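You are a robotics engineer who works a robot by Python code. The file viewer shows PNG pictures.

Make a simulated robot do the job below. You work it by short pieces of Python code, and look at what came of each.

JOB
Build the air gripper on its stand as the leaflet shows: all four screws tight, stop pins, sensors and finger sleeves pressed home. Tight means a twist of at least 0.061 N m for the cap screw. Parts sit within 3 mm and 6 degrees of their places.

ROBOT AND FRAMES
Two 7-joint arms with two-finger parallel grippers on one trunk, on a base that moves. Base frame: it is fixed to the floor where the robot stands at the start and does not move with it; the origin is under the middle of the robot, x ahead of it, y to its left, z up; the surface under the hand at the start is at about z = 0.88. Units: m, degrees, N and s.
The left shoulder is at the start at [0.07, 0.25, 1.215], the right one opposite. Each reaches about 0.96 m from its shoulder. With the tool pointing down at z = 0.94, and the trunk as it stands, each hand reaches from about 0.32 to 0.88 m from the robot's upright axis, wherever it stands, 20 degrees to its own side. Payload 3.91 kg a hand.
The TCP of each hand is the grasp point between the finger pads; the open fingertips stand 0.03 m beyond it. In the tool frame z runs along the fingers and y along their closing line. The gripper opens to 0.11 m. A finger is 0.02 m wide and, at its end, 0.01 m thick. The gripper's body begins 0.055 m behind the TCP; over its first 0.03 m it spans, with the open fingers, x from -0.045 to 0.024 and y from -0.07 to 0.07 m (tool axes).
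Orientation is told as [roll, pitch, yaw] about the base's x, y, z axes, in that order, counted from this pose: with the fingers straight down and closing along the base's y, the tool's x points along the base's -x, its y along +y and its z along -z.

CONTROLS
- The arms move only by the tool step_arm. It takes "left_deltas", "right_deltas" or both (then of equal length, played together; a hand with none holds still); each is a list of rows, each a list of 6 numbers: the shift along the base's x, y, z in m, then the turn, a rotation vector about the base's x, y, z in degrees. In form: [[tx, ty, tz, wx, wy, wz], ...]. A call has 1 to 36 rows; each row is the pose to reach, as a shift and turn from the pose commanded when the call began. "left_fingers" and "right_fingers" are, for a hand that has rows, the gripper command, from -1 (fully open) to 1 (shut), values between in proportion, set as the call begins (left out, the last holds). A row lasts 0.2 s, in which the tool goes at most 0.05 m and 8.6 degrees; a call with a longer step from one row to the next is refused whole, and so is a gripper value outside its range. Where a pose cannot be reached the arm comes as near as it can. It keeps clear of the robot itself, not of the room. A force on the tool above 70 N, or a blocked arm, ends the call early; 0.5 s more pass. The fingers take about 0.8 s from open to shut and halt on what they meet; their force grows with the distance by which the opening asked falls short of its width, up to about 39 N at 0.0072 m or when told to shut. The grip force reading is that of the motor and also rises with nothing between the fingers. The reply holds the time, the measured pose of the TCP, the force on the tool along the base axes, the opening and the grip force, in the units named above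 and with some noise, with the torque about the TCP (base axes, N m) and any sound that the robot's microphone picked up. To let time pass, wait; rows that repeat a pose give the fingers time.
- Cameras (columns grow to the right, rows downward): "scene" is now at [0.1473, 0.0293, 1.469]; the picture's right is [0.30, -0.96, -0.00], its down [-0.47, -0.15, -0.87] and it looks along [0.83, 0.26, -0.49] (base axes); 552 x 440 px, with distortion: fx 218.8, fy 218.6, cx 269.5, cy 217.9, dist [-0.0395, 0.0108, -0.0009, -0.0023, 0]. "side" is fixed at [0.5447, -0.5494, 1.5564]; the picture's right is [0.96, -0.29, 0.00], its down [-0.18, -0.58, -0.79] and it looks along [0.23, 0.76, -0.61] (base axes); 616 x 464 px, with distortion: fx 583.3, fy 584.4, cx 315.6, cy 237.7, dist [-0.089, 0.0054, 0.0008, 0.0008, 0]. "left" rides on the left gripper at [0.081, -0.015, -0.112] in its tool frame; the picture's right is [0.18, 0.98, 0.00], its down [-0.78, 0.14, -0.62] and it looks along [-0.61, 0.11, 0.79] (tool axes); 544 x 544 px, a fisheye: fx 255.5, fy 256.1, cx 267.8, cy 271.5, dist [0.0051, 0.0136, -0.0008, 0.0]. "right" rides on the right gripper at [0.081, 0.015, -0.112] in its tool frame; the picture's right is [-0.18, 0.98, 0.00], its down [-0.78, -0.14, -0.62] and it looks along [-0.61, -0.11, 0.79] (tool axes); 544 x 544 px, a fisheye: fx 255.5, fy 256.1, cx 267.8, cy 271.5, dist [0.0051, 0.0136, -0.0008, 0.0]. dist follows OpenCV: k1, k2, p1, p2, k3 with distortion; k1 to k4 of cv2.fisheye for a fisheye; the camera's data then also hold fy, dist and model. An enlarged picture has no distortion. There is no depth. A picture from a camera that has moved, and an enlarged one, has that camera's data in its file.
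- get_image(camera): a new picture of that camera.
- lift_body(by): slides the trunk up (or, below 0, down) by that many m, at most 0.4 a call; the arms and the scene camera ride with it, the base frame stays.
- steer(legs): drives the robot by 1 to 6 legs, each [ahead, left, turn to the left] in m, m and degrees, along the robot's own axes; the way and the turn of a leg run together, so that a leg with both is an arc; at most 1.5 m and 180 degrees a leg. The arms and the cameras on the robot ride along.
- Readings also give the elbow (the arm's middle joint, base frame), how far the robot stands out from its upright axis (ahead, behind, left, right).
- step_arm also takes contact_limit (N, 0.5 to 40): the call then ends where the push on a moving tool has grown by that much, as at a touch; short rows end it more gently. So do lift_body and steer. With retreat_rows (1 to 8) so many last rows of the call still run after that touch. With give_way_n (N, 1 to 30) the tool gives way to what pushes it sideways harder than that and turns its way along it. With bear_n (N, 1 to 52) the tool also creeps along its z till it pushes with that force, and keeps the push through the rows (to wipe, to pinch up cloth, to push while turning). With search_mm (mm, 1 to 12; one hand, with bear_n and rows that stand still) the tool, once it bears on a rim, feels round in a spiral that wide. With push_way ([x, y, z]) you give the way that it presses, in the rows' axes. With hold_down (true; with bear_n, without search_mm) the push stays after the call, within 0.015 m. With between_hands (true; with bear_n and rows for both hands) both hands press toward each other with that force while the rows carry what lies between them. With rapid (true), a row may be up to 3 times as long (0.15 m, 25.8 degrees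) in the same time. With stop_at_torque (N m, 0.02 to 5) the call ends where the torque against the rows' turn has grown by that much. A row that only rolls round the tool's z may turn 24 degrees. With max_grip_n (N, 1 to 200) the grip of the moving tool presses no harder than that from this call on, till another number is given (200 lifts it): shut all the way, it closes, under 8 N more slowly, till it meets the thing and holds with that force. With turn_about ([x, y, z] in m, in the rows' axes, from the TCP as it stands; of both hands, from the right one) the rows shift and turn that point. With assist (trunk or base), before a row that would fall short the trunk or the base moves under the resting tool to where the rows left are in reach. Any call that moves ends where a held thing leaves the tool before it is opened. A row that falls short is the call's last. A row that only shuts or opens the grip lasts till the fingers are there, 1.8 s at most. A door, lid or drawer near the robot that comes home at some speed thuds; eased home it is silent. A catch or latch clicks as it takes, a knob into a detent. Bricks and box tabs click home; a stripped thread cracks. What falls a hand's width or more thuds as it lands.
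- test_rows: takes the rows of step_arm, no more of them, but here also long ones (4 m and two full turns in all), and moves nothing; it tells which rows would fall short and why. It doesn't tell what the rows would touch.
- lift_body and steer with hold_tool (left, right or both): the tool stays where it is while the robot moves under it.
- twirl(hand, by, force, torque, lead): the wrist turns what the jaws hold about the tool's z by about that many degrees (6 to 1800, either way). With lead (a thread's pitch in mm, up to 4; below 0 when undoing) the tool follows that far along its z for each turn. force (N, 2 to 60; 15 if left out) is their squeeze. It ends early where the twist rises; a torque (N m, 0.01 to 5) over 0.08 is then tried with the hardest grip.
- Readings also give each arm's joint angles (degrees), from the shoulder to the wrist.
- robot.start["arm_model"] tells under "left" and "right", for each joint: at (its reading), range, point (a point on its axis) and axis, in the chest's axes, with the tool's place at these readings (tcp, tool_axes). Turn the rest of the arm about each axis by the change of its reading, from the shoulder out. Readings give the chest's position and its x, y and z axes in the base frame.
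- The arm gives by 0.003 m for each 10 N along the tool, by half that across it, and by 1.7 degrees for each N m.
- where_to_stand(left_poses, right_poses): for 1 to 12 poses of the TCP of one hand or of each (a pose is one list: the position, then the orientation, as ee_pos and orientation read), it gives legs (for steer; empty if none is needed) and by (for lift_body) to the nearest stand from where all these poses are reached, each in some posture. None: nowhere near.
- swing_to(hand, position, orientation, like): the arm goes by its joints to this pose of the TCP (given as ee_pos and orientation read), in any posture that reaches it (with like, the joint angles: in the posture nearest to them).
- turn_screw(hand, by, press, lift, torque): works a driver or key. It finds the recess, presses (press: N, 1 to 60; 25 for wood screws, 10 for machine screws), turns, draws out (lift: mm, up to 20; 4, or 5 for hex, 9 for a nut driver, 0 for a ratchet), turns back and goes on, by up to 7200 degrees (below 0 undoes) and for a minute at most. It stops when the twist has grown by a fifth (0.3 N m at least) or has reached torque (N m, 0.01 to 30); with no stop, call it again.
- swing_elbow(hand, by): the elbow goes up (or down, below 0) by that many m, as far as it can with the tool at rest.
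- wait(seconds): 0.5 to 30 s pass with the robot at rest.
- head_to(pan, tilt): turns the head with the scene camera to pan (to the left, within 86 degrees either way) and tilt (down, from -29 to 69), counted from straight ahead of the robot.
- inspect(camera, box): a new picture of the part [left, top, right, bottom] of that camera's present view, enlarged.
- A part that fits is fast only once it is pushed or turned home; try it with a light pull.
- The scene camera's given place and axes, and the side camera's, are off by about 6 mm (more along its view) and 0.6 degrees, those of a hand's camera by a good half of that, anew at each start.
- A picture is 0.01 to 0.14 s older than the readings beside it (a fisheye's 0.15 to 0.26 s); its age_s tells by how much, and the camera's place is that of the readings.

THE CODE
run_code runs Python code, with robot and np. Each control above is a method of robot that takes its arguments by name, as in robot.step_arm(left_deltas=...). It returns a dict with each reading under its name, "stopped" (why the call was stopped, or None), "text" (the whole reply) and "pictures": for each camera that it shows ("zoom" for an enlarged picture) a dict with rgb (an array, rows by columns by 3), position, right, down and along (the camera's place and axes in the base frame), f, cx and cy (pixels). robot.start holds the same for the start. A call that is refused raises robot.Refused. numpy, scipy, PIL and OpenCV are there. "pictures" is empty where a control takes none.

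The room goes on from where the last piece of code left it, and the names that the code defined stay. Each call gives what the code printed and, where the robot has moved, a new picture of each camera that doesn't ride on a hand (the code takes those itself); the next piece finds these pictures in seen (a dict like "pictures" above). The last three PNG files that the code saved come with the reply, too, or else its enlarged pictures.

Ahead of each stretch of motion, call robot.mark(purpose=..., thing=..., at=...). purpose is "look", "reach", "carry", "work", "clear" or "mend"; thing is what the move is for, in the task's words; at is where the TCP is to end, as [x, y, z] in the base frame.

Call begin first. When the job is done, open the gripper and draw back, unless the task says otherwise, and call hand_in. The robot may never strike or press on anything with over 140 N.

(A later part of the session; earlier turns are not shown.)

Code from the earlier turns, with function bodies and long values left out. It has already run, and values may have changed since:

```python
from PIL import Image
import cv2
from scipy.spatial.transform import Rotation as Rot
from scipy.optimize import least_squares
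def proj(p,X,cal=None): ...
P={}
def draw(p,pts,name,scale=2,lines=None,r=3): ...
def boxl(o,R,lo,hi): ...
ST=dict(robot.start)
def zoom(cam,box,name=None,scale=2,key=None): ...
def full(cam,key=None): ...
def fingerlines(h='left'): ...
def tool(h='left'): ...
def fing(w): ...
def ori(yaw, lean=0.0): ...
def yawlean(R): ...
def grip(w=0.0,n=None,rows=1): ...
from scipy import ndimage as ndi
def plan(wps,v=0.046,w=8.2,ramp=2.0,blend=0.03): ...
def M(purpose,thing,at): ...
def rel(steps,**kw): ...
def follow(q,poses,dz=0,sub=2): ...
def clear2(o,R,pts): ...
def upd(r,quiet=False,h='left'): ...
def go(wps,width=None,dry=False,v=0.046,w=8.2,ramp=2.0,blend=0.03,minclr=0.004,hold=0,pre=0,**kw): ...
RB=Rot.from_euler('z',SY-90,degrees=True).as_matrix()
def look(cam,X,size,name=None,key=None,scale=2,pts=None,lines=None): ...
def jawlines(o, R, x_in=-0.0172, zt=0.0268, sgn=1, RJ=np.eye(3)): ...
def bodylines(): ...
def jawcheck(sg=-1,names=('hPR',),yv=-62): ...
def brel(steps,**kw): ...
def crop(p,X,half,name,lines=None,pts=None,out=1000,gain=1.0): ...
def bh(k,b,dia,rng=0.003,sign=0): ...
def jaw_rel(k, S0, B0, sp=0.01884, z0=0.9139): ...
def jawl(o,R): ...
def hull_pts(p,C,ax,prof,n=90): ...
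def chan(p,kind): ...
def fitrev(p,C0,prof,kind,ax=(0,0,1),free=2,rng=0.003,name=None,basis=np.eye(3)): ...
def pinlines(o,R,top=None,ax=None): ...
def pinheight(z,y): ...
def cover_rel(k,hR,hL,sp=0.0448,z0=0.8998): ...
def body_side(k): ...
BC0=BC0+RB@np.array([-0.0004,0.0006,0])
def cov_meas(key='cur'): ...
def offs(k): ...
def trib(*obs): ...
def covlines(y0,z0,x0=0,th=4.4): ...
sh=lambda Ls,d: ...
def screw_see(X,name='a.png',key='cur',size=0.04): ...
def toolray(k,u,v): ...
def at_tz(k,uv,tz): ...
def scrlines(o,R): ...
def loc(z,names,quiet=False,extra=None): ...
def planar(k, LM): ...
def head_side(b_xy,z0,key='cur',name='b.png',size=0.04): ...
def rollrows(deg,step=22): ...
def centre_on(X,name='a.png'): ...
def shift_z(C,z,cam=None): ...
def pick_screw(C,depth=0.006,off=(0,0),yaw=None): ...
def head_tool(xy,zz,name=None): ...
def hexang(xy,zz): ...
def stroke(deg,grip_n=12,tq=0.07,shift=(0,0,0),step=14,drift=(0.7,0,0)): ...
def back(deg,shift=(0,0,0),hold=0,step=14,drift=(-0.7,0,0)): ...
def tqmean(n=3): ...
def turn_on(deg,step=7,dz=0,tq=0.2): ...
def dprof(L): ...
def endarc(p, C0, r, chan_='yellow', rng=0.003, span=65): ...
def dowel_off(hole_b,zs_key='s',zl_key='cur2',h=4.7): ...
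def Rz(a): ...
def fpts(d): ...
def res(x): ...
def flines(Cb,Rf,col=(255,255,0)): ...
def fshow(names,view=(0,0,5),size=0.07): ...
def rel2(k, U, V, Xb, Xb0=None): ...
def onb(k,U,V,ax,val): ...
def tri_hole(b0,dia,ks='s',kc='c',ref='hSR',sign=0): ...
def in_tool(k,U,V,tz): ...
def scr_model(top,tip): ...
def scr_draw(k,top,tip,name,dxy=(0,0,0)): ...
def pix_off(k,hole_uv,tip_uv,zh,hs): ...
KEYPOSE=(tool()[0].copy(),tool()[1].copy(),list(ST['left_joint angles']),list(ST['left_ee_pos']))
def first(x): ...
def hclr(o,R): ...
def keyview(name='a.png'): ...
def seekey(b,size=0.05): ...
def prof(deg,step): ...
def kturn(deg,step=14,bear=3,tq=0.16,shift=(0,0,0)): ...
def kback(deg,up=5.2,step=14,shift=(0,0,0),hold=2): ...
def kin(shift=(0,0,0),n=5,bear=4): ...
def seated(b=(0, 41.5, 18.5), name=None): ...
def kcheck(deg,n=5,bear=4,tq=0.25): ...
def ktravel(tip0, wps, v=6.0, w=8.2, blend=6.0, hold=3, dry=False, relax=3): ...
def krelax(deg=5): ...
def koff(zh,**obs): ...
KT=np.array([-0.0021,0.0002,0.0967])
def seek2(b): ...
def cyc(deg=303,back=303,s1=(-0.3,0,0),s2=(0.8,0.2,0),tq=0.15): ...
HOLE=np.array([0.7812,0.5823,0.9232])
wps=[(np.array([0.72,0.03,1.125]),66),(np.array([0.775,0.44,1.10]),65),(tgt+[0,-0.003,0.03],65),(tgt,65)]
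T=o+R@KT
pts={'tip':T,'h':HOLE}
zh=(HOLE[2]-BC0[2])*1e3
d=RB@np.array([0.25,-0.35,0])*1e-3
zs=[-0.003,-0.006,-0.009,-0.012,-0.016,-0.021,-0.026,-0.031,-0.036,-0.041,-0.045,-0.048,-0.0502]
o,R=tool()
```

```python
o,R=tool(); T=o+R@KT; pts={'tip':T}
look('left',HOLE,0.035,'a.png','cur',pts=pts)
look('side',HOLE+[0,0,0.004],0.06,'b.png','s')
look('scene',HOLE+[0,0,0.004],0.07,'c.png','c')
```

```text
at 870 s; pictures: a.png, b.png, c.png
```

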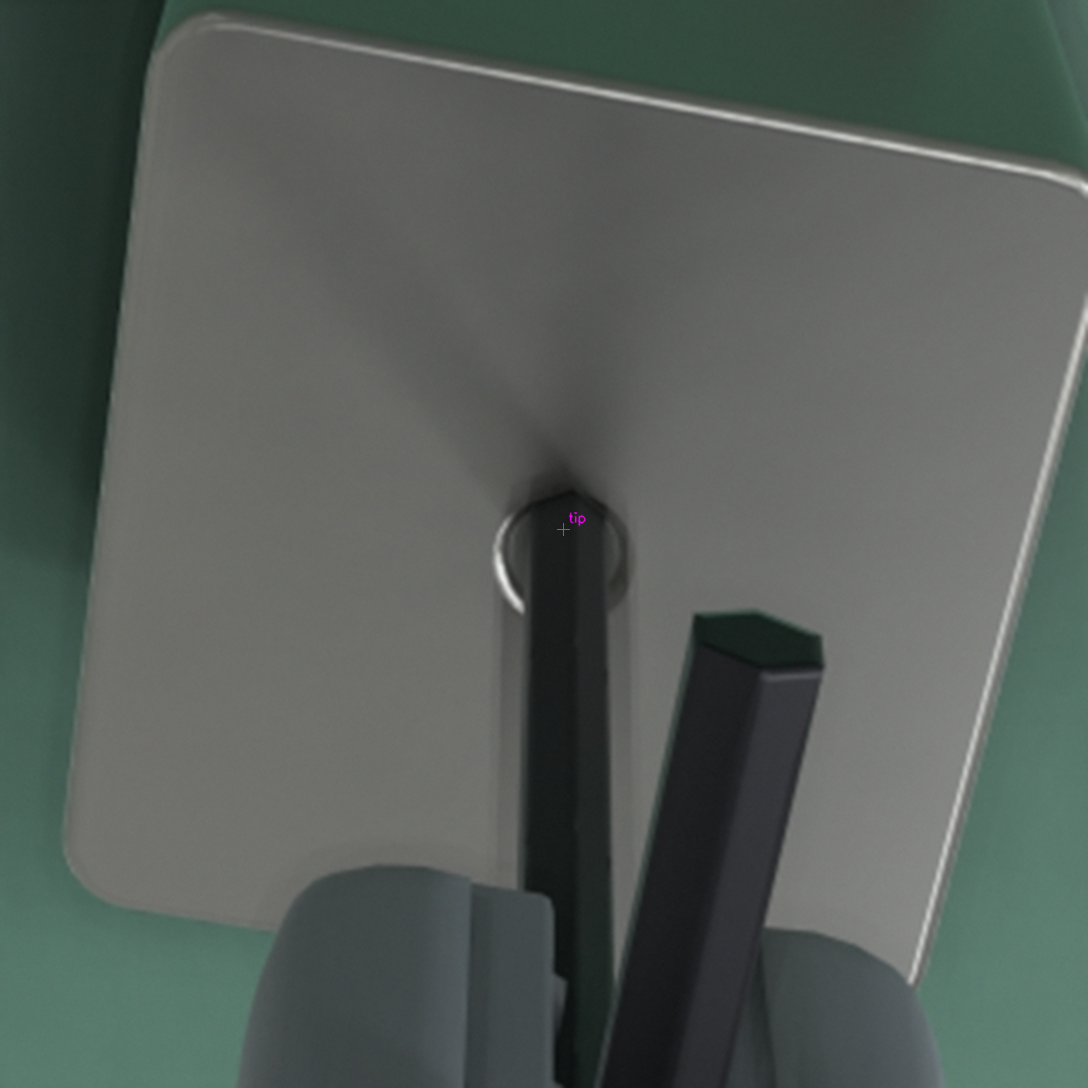

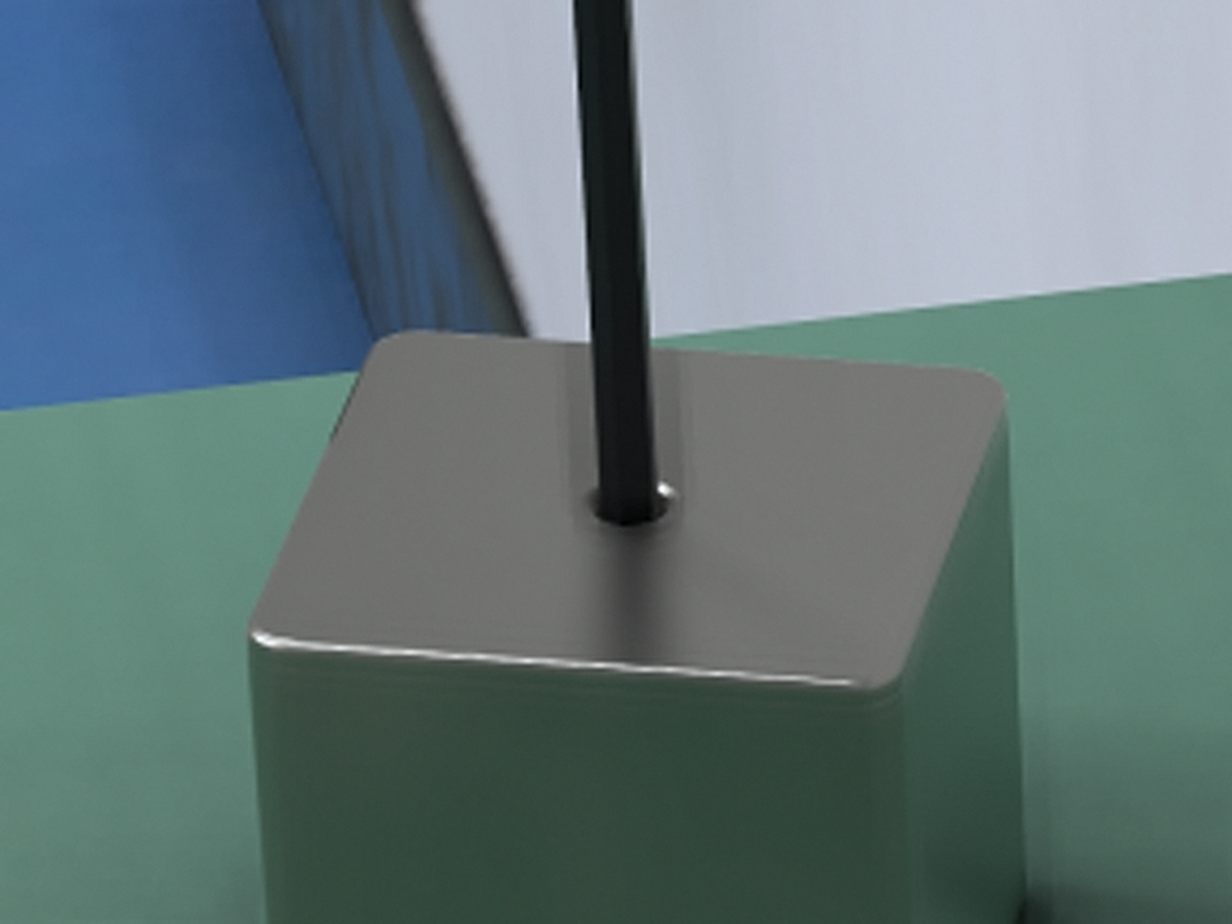

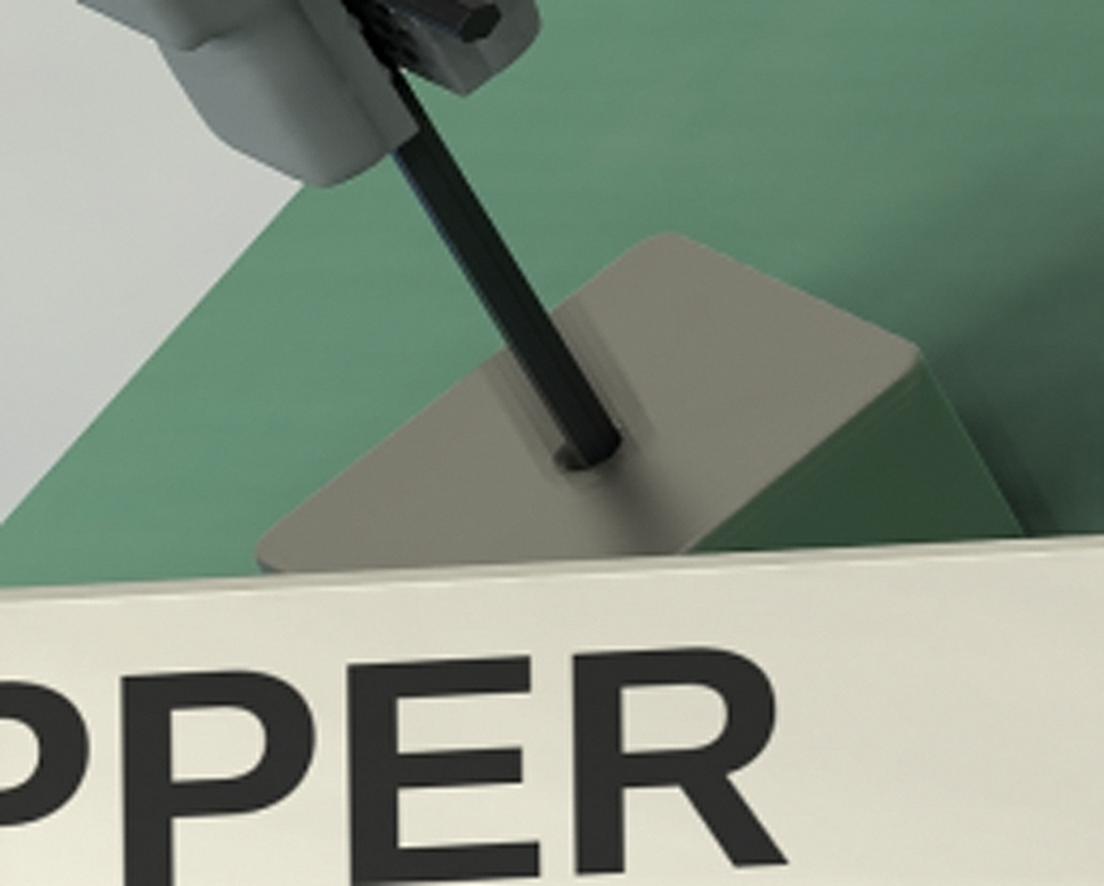

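```python
print(pix_off('cur',(563,558),(567,528),zh,[0]))
d=np.array([0.0007,0.0016,0])
zs=[0.0003,-0.001,-0.003,-0.006,-0.010,-0.015,-0.020,-0.025,-0.030,-0.034,-0.038,-0.0405]
r=rel([list(d+[0.0003*min(1,max(0,-z/0.04)),0.0008*min(1,max(0,-z/0.04)),z]) for z in zs],contact_limit=5)
o,R=tool()
look('side',o+[0,0,-0.03],0.16,'b.png','s')
```

```text
[(0, array([-0.53, -1.58]))]
t 872.8  | pos [0.7798 0.5836 0.9811] F [-0.1, -1.1, 0.9] mean None T [-0.06, 0.07, 0.0] w 0.0035 g 38.9
  tool [0.7811 0.5826 0.9808] tipz 0.9508 yaw 65.10 lean -0.25 side -0.10 clr [0.065 0.128 0.139] J [  83   79 -120   57  -69   59 -122]
at 873 s; pictures: scene, side, b.png
```

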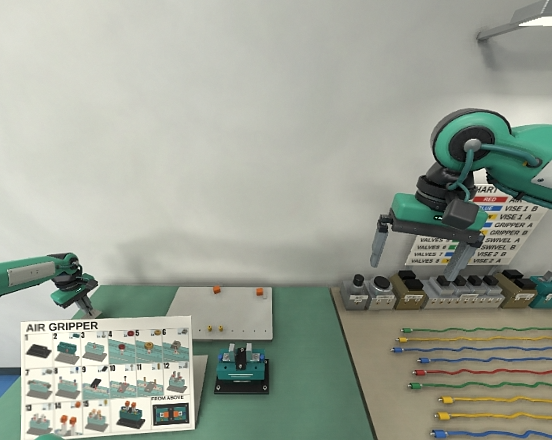

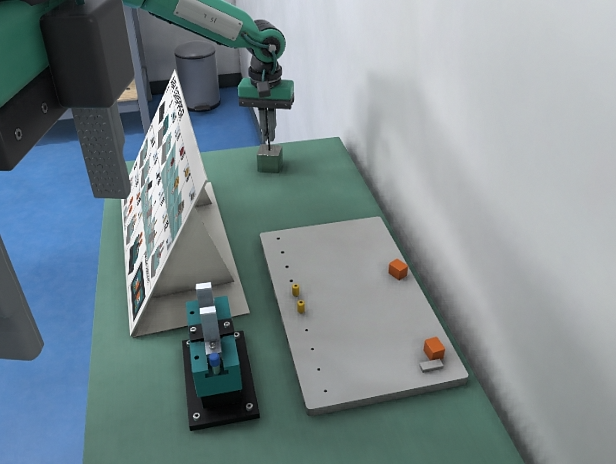

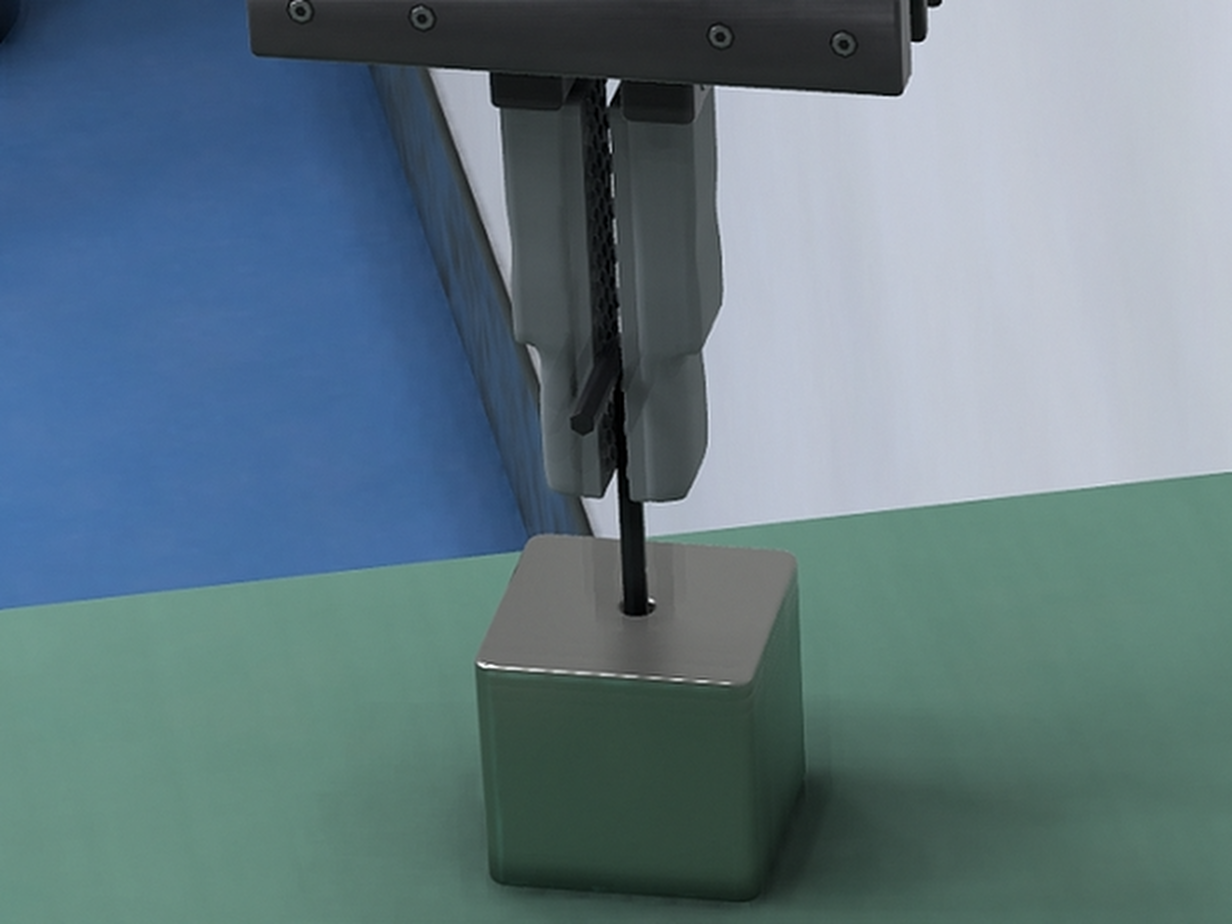

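```python
f=full('scene')
z=zoom('scene',[18,395,108,438],'a.png',2,'lf1') if False else None
z=zoom('scene',[20,392,110,440],None,2,'lf1'); draw(z,{},'a.png',2)
z=zoom('scene',[105,388,195,440],None,2,'lf2'); draw(z,{},'b.png',2)
```

```text
at 873 s; pictures: a.png, b.png
```

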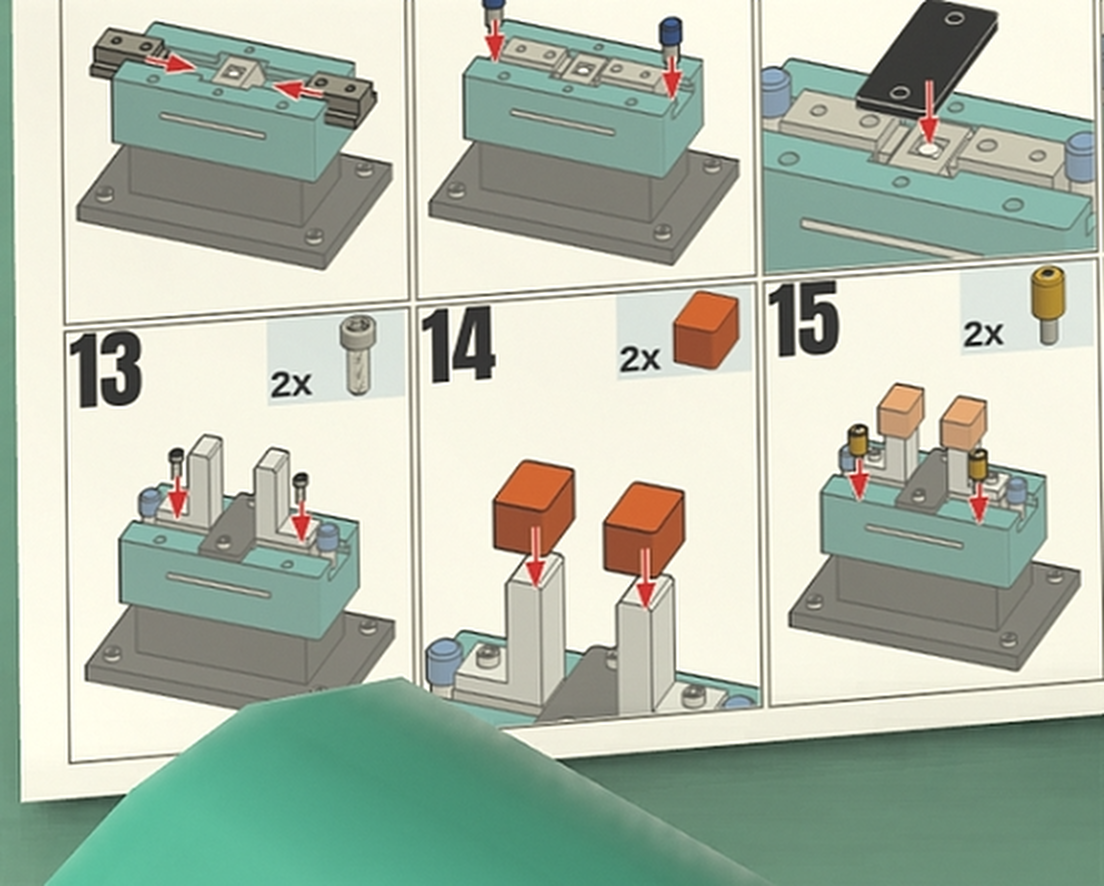

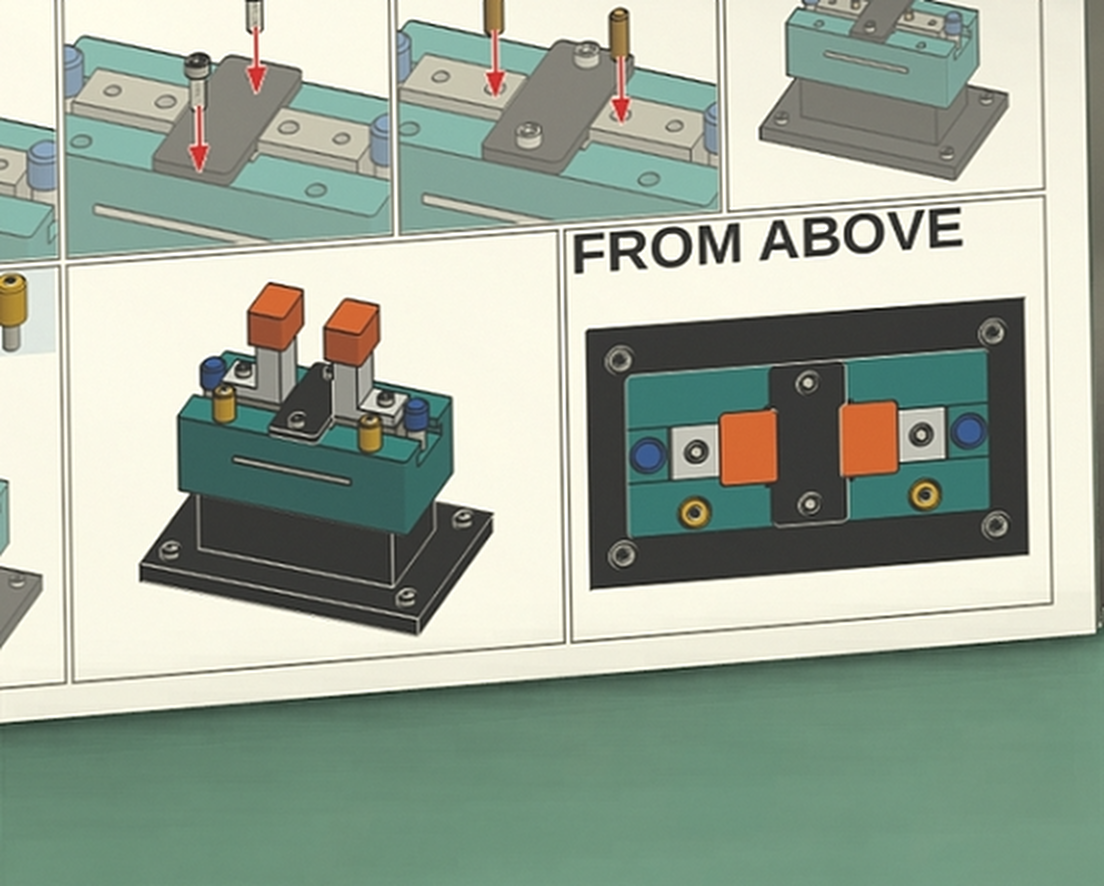

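```python
S1=np.array([0.888,-0.04,0.907]); S2=np.array([0.895,0.125,0.907])
look('side',S1,0.07,None,'s1s'); look('scene',S1,0.08,None,'s1c'); look('side',S2,0.07,None,'s2s'); look('scene',S2,0.08,None,'s2c')
def two(k1,k2,name):
    a=[cv2.resize(np.ascontiguousarray(P[k]['rgb']).astype('uint8'),None,fx=1.5,fy=1.5,interpolation=cv2.INTER_LANCZOS4) for k in (k1,k2)]
    H=max(x.shape[0] for x in a); a=[np.pad(x,((0,H-x.shape[0]),(0,0),(0,0))) for x in a]; Image.fromarray(np.hstack(a)).save(name)
two('s1s','s1c','a.png'); two('s2s','s2c','b.png')
```

```text
at 873 s; pictures: a.png, b.png
```

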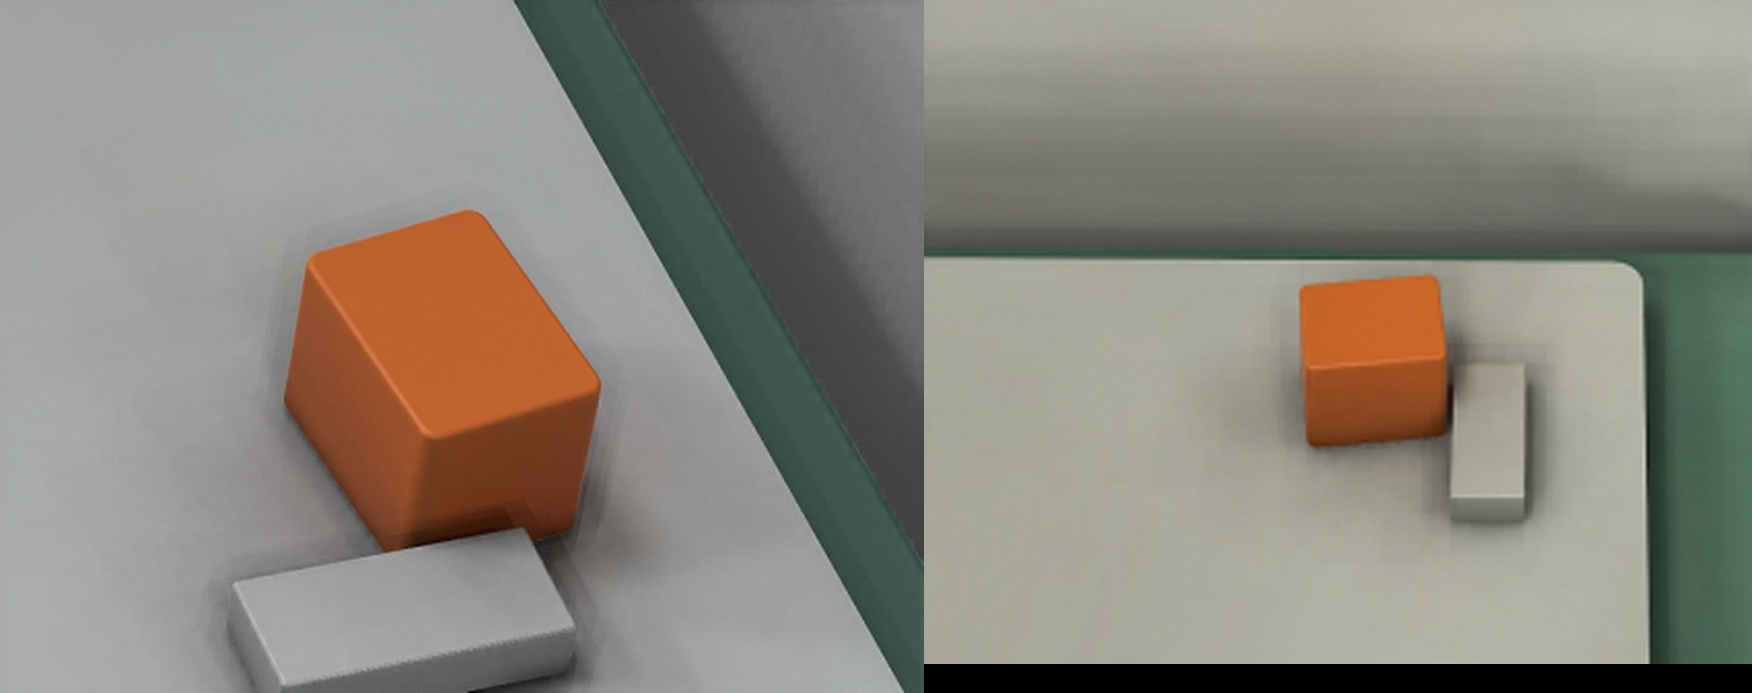

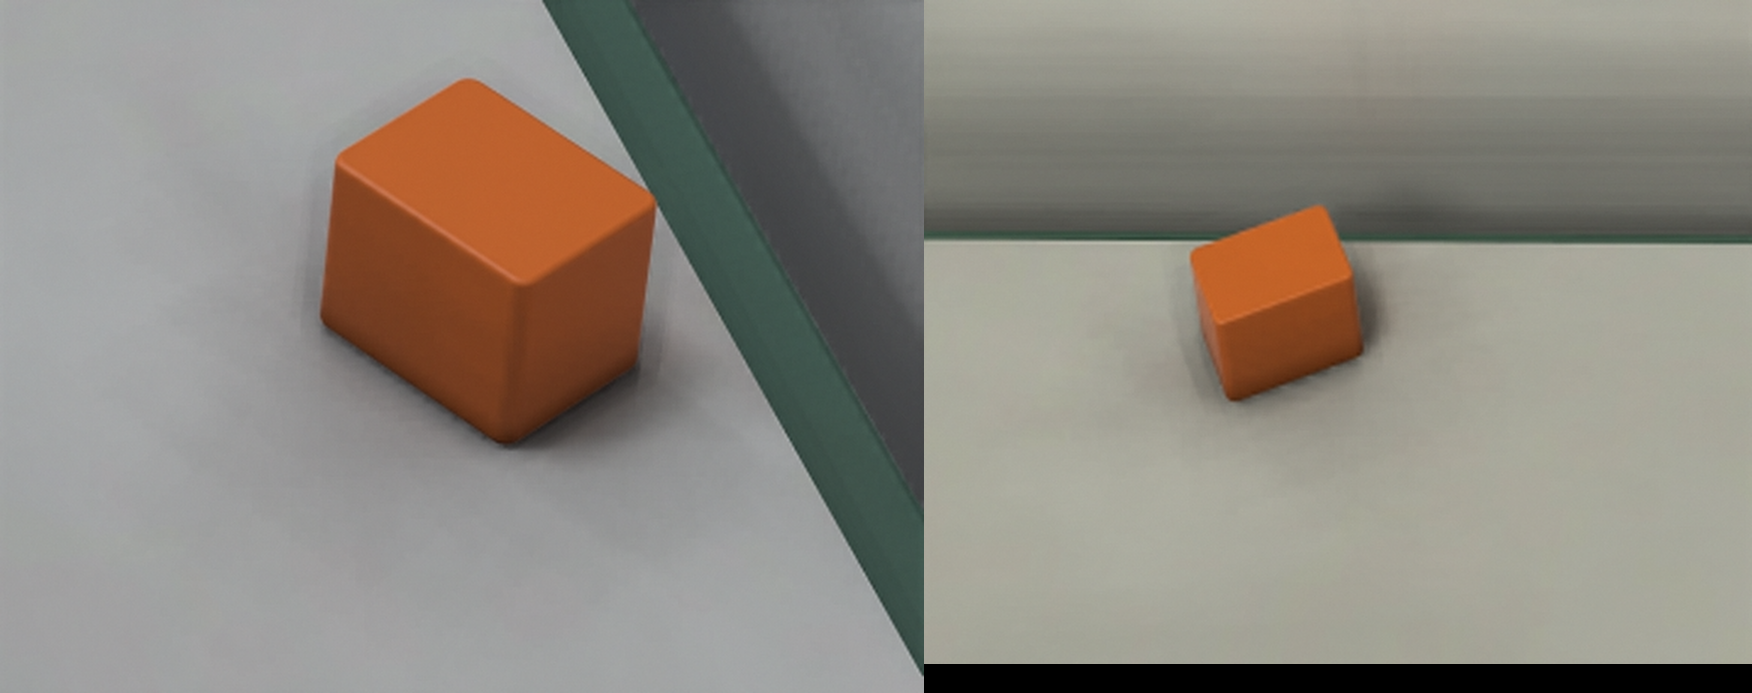

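```python
from scipy.spatial import ConvexHull
def rbox(L,Wd,H,r=0.0015,rt=0.0008):
    pts=[]
    for sx in (1,-1):
        for sy in (1,-1):
            for t in np.linspace(0,np.pi/2,5):
                for dz,dr in ((H/2,-rt),(H/2-rt*0.3,-rt*0.3),(H/2-rt,0),(-H/2+rt*0.5,0),(-H/2,-rt*0.5)):
                    pts.append([sx*(L/2-r+(r+dr)*np.cos(t)),sy*(Wd/2-r+(r+dr)*np.sin(t)),dz])
    return np.array(pts)
def orange(p):
    a=p['rgb'].astype(float); return 255*(a[...,0]-a[...,2])/(a[...,0]+a[...,2]+40)
def outline(p,X,n=160):
    uv=proj(p,X); h=uv[ConvexHull(uv).vertices]; h=np.r_[h,h[:1]]; s=np.r_[0,np.cumsum(np.linalg.norm(np.diff(h,axis=0),axis=1))]
    t=(np.arange(n)+.5)/n*s[-1]; Q=np.c_[np.interp(t,s,h[:,0]),np.interp(t,s,h[:,1])]
    i=np.clip(np.searchsorted(s,t)-1,0,len(h)-2); d=h[i+1]-h[i]; d/=np.linalg.norm(d,axis=1)[:,None]+1e-12; N=np.c_[d[:,1],-d[:,0]]
    if ((Q-Q.mean(0))*N).sum()<0: N=-N
    return Q,N
def edge_res(G,Q,N,rng=8,thr=25):
    s=np.arange(-rng,rng+.01,0.5); U=Q[:,None,:]+s[None,:,None]*N[:,None,:]
    v=ndi.map_coordinates(G,[U[...,1],U[...,0]],order=1,mode='nearest'); g=v[:,:-2]-v[:,2:]
    k=g.argmax(1); ok=(v[:,:3].mean(1)-v[:,-3:].mean(1))>thr
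    w=np.maximum(g-0.5*g.max(1)[:,None],0); off=(w*s[None,1:-1]).sum(1)/(w.sum(1)+1e-9)
    return Q+off[:,None]*N,ok
def fitbox(keys,make,x0,sig,rngs=(25,12,6,4),mask=None):
    Gs=[ndi.gaussian_filter(orange(P[k]),0.8) for k in keys]; x=np.array(x0,float); x0=x.copy()
    for rng in rngs:
        obs=[]
        for k,G in zip(keys,Gs):
            Q,N=outline(P[k],make(x,k)); E,ok=edge_res(G,Q,N,rng)
            if mask is not None: ok&=mask(k,Q)
            obs.append(E[ok])
        def f(x):
            out=[]
            for k,E in zip(keys,obs):
                uv=proj(P[k],make(x,k)); eq=ConvexHull(uv).equations; out.append((E@eq[:,:2].T+eq[:,2]).max(1))
            return np.r_[np.concatenate(out),(x-x0)/np.array(sig)]
        s=least_squares(f,x,loss='soft_l1',f_scale=0.5,diff_step=None,x_scale=1.0); x=s.x
    r=s.fun[:-len(x)]; print('fit',x.round(2),'n',[len(E) for E in obs],'med res px %.2f'%np.median(np.abs(r))); return x
def mk(x,k):
    C=np.array([x[0],x[1],895.2+x[5]/2+x[6]])*1e-3
    if k.endswith('c'): C=C+np.array([x[7],x[8],0])*1e-3
    return rbox(x[3]*1e-3,x[4]*1e-3,x[5]*1e-3)@Rot.from_euler('z',x[2],degrees=True).as_matrix().T+C
sig=[100,100,100,100,100,100,0.3,1,1]
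X1=fitbox(['s1s','s1c'],mk,[888,-43,95,26,20,22,0,0,0],sig)
X2=fitbox(['s2s','s2c'],mk,[896,131,115,26,20,22,0,0,0],sig)
for k,x,n in (('s1s',X1,'a.png'),('s2s',X2,'b.png'),('s2c',X2,'c.png')):
    R_=Rot.from_euler('z',x[2],degrees=True).as_matrix(); C=mk(x,k).mean(0); C[2]=(895.2+x[5]/2+x[6])*1e-3; h=x[3:6]*0.5e-3
    crop(P[k],C,170,n,lines=boxl(C,R_,-h,h),out=700)
```

```text
fit [882.53 -44.55  93.23  26.51  20.62  22.06   0.02  -0.16  -0.16] n [136, 160] med res px 0.16
fit [902.95 138.7  114.09  26.55  20.49  22.2   -0.     0.1    0.11] n [160, 160] med res px 0.09
at 873 s; pictures: a.png, b.png, c.png
```

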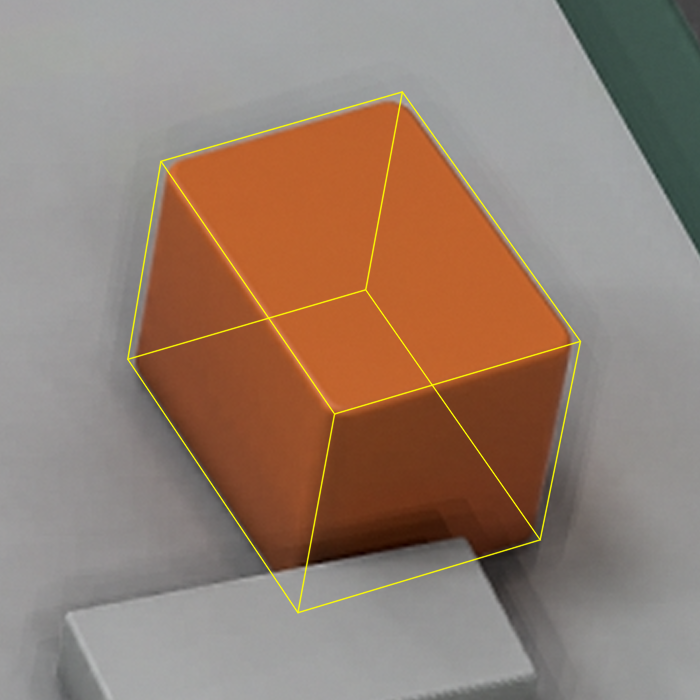

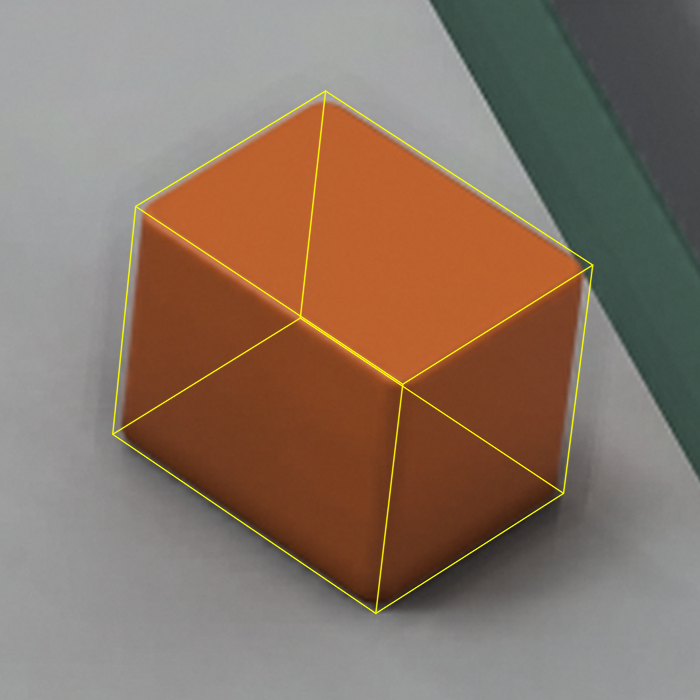

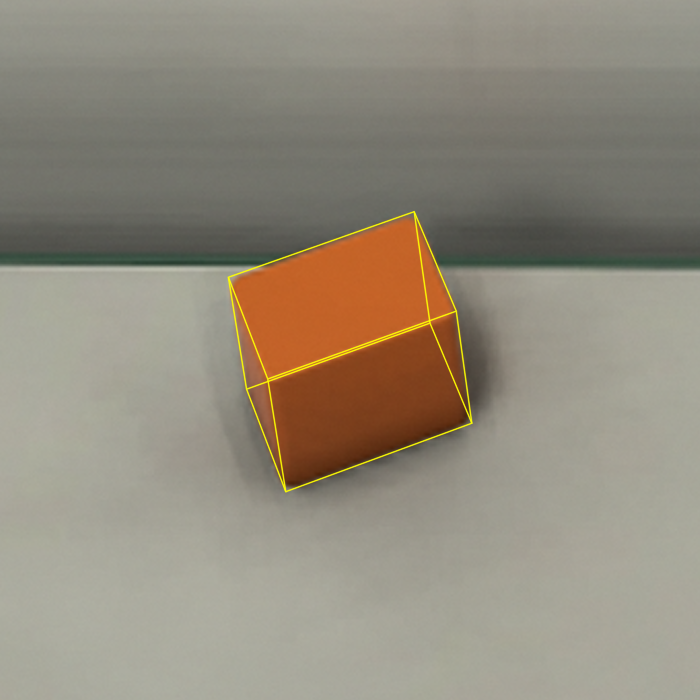

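```python
SD=np.array([26.5,20.5,22.1])
SL=9.0
def sleeve_grasp(X,lean=SL):
    yaw=X[2]-90; R=ori(yaw,lean); G=np.array([X[0],X[1],911.0])*1e-3; return G-0.026*R[:,2],yaw,R
g2,y2,R2=sleeve_grasp(X2); print(g2,y2)
o,R=tool()
wps=[(o+[0,0,0.05],65,0),(np.array([0.83,0.33,1.04]),45,5),(g2-0.06*R2[:,2],y2,SL),(g2-0.022*R2[:,2],y2,SL)]
go(wps,dry=True,v=0.04,ramp=2,blend=[0.012,0.08,0.03])
rows,poses,q=plan(wps+[(g2,y2,SL)],0.04,8.2,2,[0.012,0.08,0.03,0.001])
f=follow(ST['left_joint angles'],poses); print(f[-1][0].round(0),clear2(*poses[-1],f[-1][1]).round(3)); print(f[-1][1].round(3))
```

```text
[0.8992 0.137  0.9367] 24.089371809791686
rows 16 min clr arm/hand/wall [0.07  0.121 0.022] reach 0.693 joint margin [77. 64. 28. 56. 73. 49. 51.]
every row is in reach
[  80.   40. -116.   61.  -90.   55. -110.] [0.099 0.2   0.019 0.683]
[[0.215 0.125 1.376]
 [0.241 0.196 1.376]
 [0.353 0.236 1.361]
 [0.618 0.316 1.315]
 [0.709 0.264 1.256]
 [0.872 0.125 1.124]
 [0.88  0.128 1.07 ]]
at 873 s; pictures: scene, side
```

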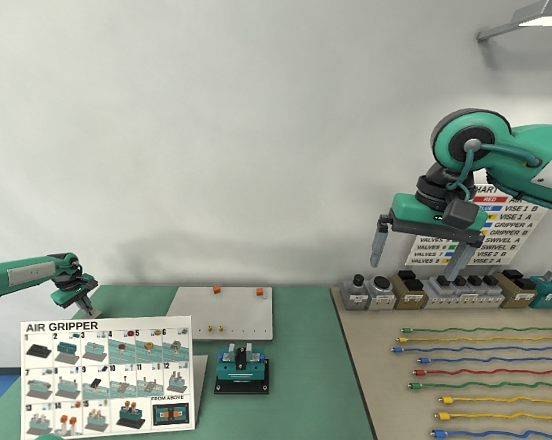

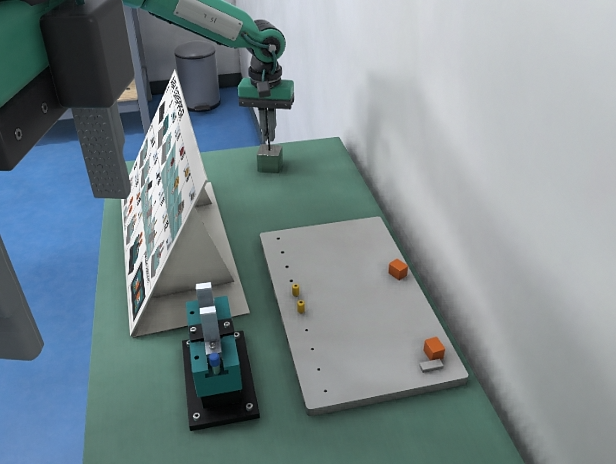

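```python
o,R=tool()
M('clear','hex key',o+[0,0,0.05])
upd(robot.step_arm(left_deltas=[[0,-0.0005,-0.0008,0,0,0]]*2,left_fingers=fing(0.042),max_grip_n=200))
M('reach','finger sleeve',g2-0.022*R2[:,2])
o,R=tool()
wps=[(o+[0,0,0.055],65,0),(np.array([0.83,0.33,1.04]),45,5),(g2-0.06*R2[:,2],y2,SL),(g2-0.022*R2[:,2],y2,SL)]
go(wps,v=0.034,ramp=3,blend=[0.012,0.08,0.03],hold=4)
look('side',HOLE+[0,0,0.02],0.14,'c.png','ks')
C2=np.array([X2[0],X2[1],906.3])*1e-3
look('left',C2,0.09,'a.png','s2h',lines=boxl(C2,Rot.from_euler('z',X2[2],degrees=True).as_matrix(),-SD*0.5e-3,SD*0.5e-3)+fingerlines())
look('side',C2+[0,0,0.02],0.12,'b.png','s2s',lines=fingerlines())
```

```text
t 873.6  | pos [0.7799 0.5823 0.9792] F [0.1, -0.6, -0.1] mean None T [-0.01, -0.04, 0.01] w 0.0425 g 0.0
t 878.6  | pos [0.8935 0.1358 0.9585] F [-0.5, 0.8, 0.0] mean [-0.03, 0.28, 0.08] T [-0.03, -0.03, 0.0] w 0.0425 g 0.0
  tool [0.8947 0.1345 0.9577] tipz 0.9281 yaw 24.30 lean 9.05 side 0.15 clr [0.108 0.189 0.024] J [  83   42 -116   65  -92   57 -108]
   miss mm [-1.44 -1.09 -0.68]
at 879 s; pictures: scene, side, c.png, a.png, b.png
```

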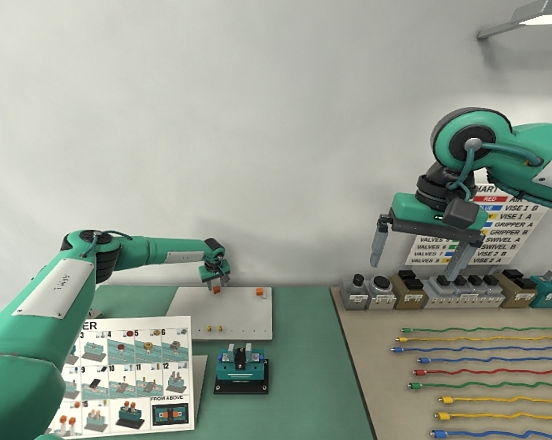

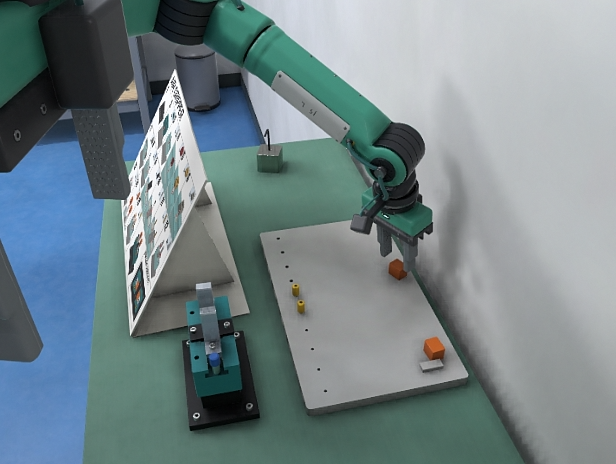

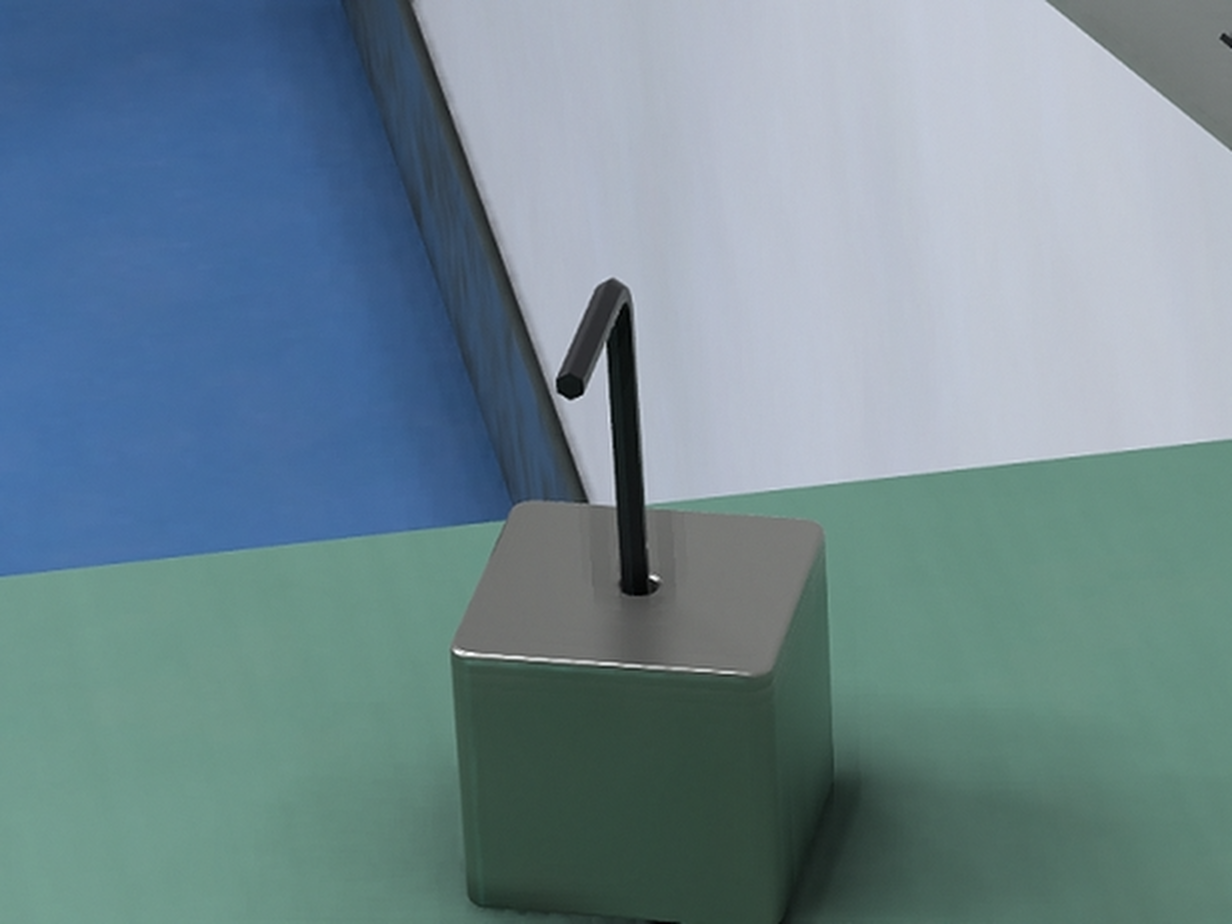

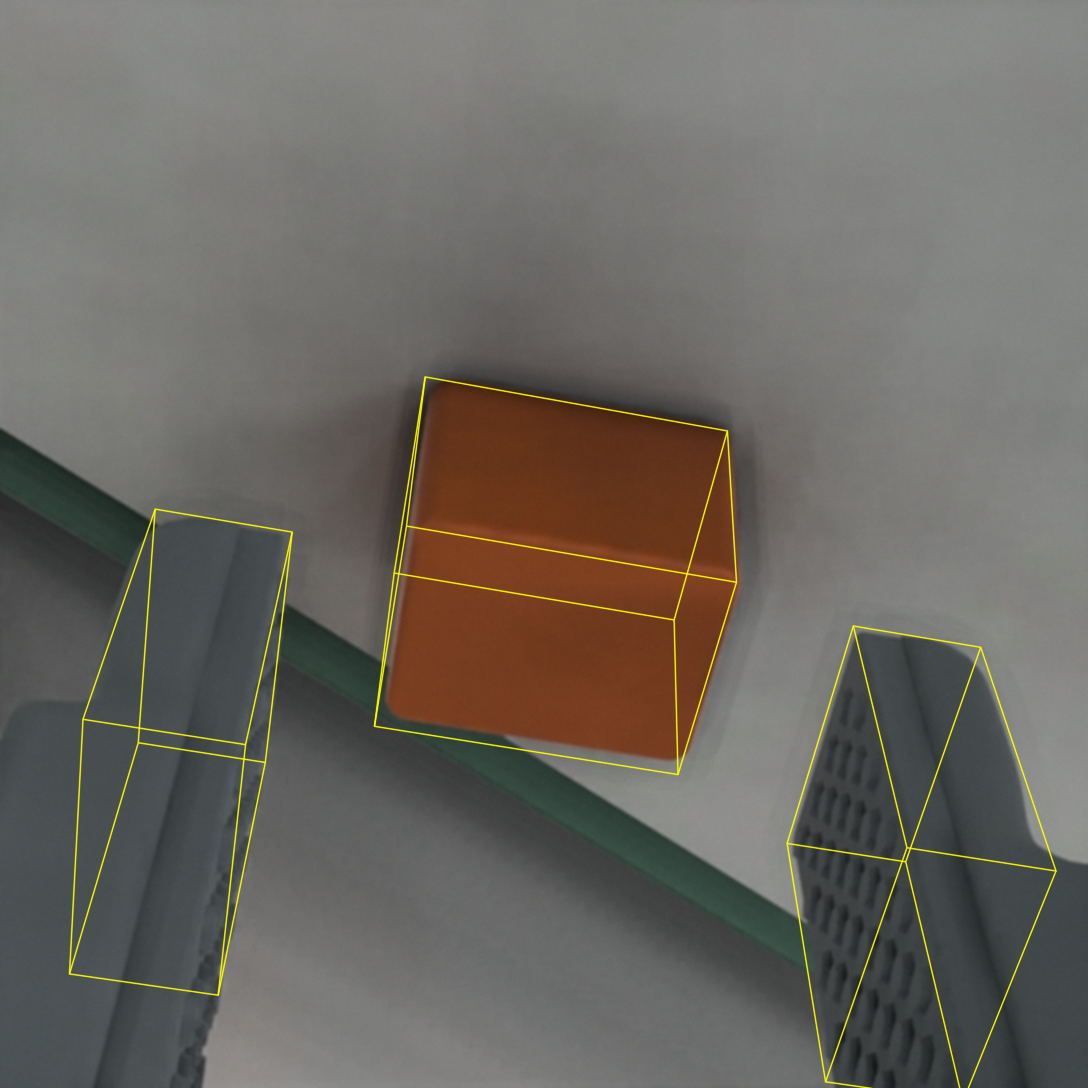

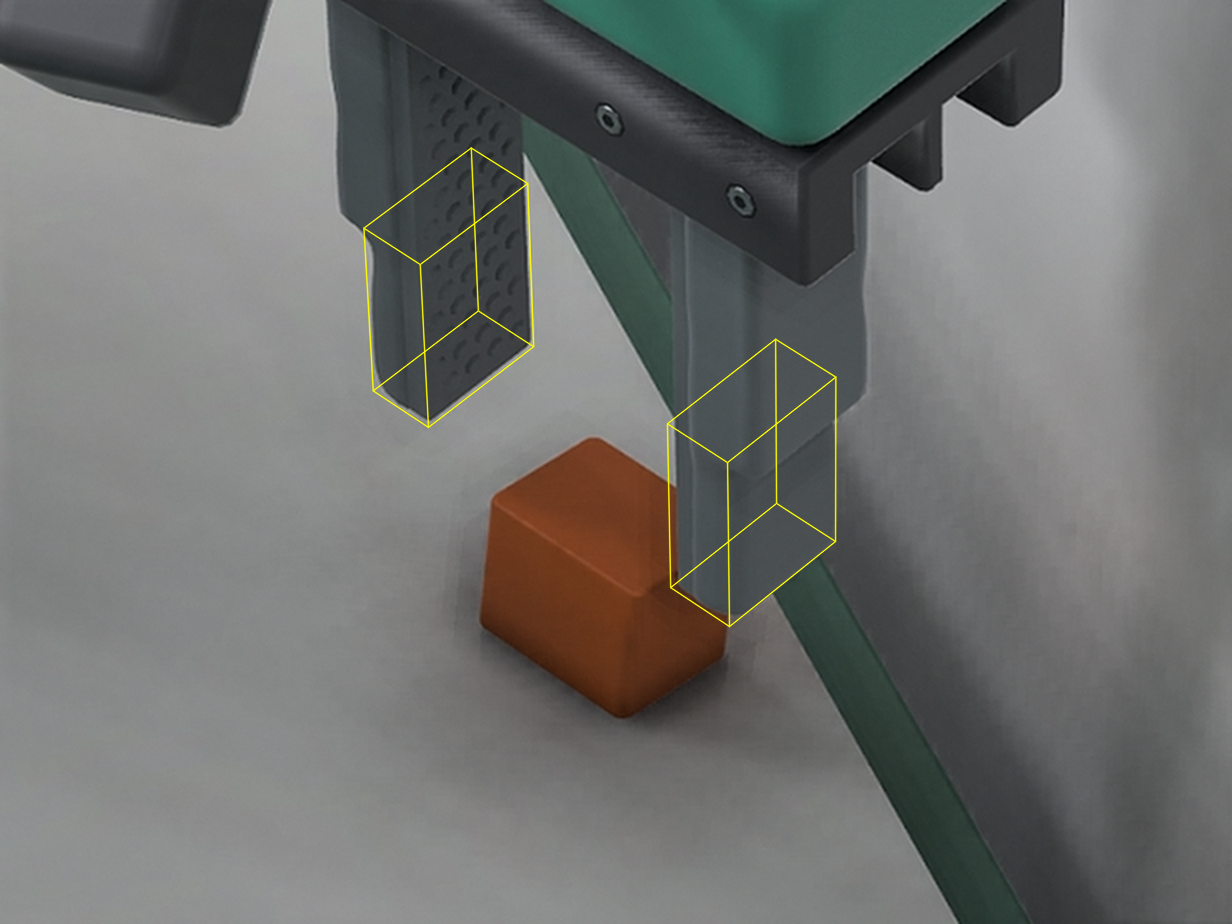

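```python
def mkh(x,k):
    return rbox(x[4]*1e-3,x[5]*1e-3,x[6]*1e-3)@Rot.from_euler('z',x[3],degrees=True).as_matrix().T+np.array(x[:3])*1e-3
xh=fitbox(['s2h'],mkh,[X2[0],X2[1],906.3,X2[2],26.2,20.2,22.0],[50,50,1.0,50,0.1,0.1,0.1],rngs=(12,6,4))
o,R=tool()
print('in tool',((xh[:3]*1e-3+[0,0,0.0047]-o)@R*1e3).round(2))
```

```text
fit [902.36 139.28 905.76 114.27  26.14  20.23  22.  ] n [160] med res px 0.22
in tool [-1.42  1.02 48.1 ]
at 879 s; pictures: none, as the robot has not moved
```

```python
o,R=tool(); tg=o+R@np.array([-0.0014,0.001,0.0232])
M('reach','finger sleeve',tg)
go([(tg,yawlean(R)[0],SL)],v=0.008,ramp=2,hold=2)
look('side',C2+[0,0,0.01],0.10,'b.png','s2s',lines=fingerlines())
grip(0,30)
look('left',C2,0.07,'a.png','s2h',lines=fingerlines())
```

```text
t 880.1  | pos [0.8994 0.1391 0.9348] F [0.5, -0.1, 0.1] mean [0.33, 0.18, -0.17] T [0.01, 0.0, -0.04] w 0.0425 g 0.2
  tool [0.9001 0.1391 0.9338] tipz 0.9042 yaw 24.35 lean 9.09 side -0.48 clr [0.097 0.201 0.019] J [  80   40 -116   62  -90   54 -110]
   miss mm [ 1.32  1.47 -1.2 ]
t 882.2  | pos [0.899  0.1387 0.9348] F [0.5, 0.6, 2.0] mean [0.19, 0.14, 0.7] T [-0.02, -0.01, 0.01] w 0.0263 g 27.2
  tool [0.9002 0.1378 0.9334] tipz 0.9038 yaw 24.34 lean 9.23 side 0.01 clr [0.097 0.202 0.018] J [  80   40 -116   62  -91   54 -109]
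at 882 s; pictures: scene, side, b.png, a.png
```

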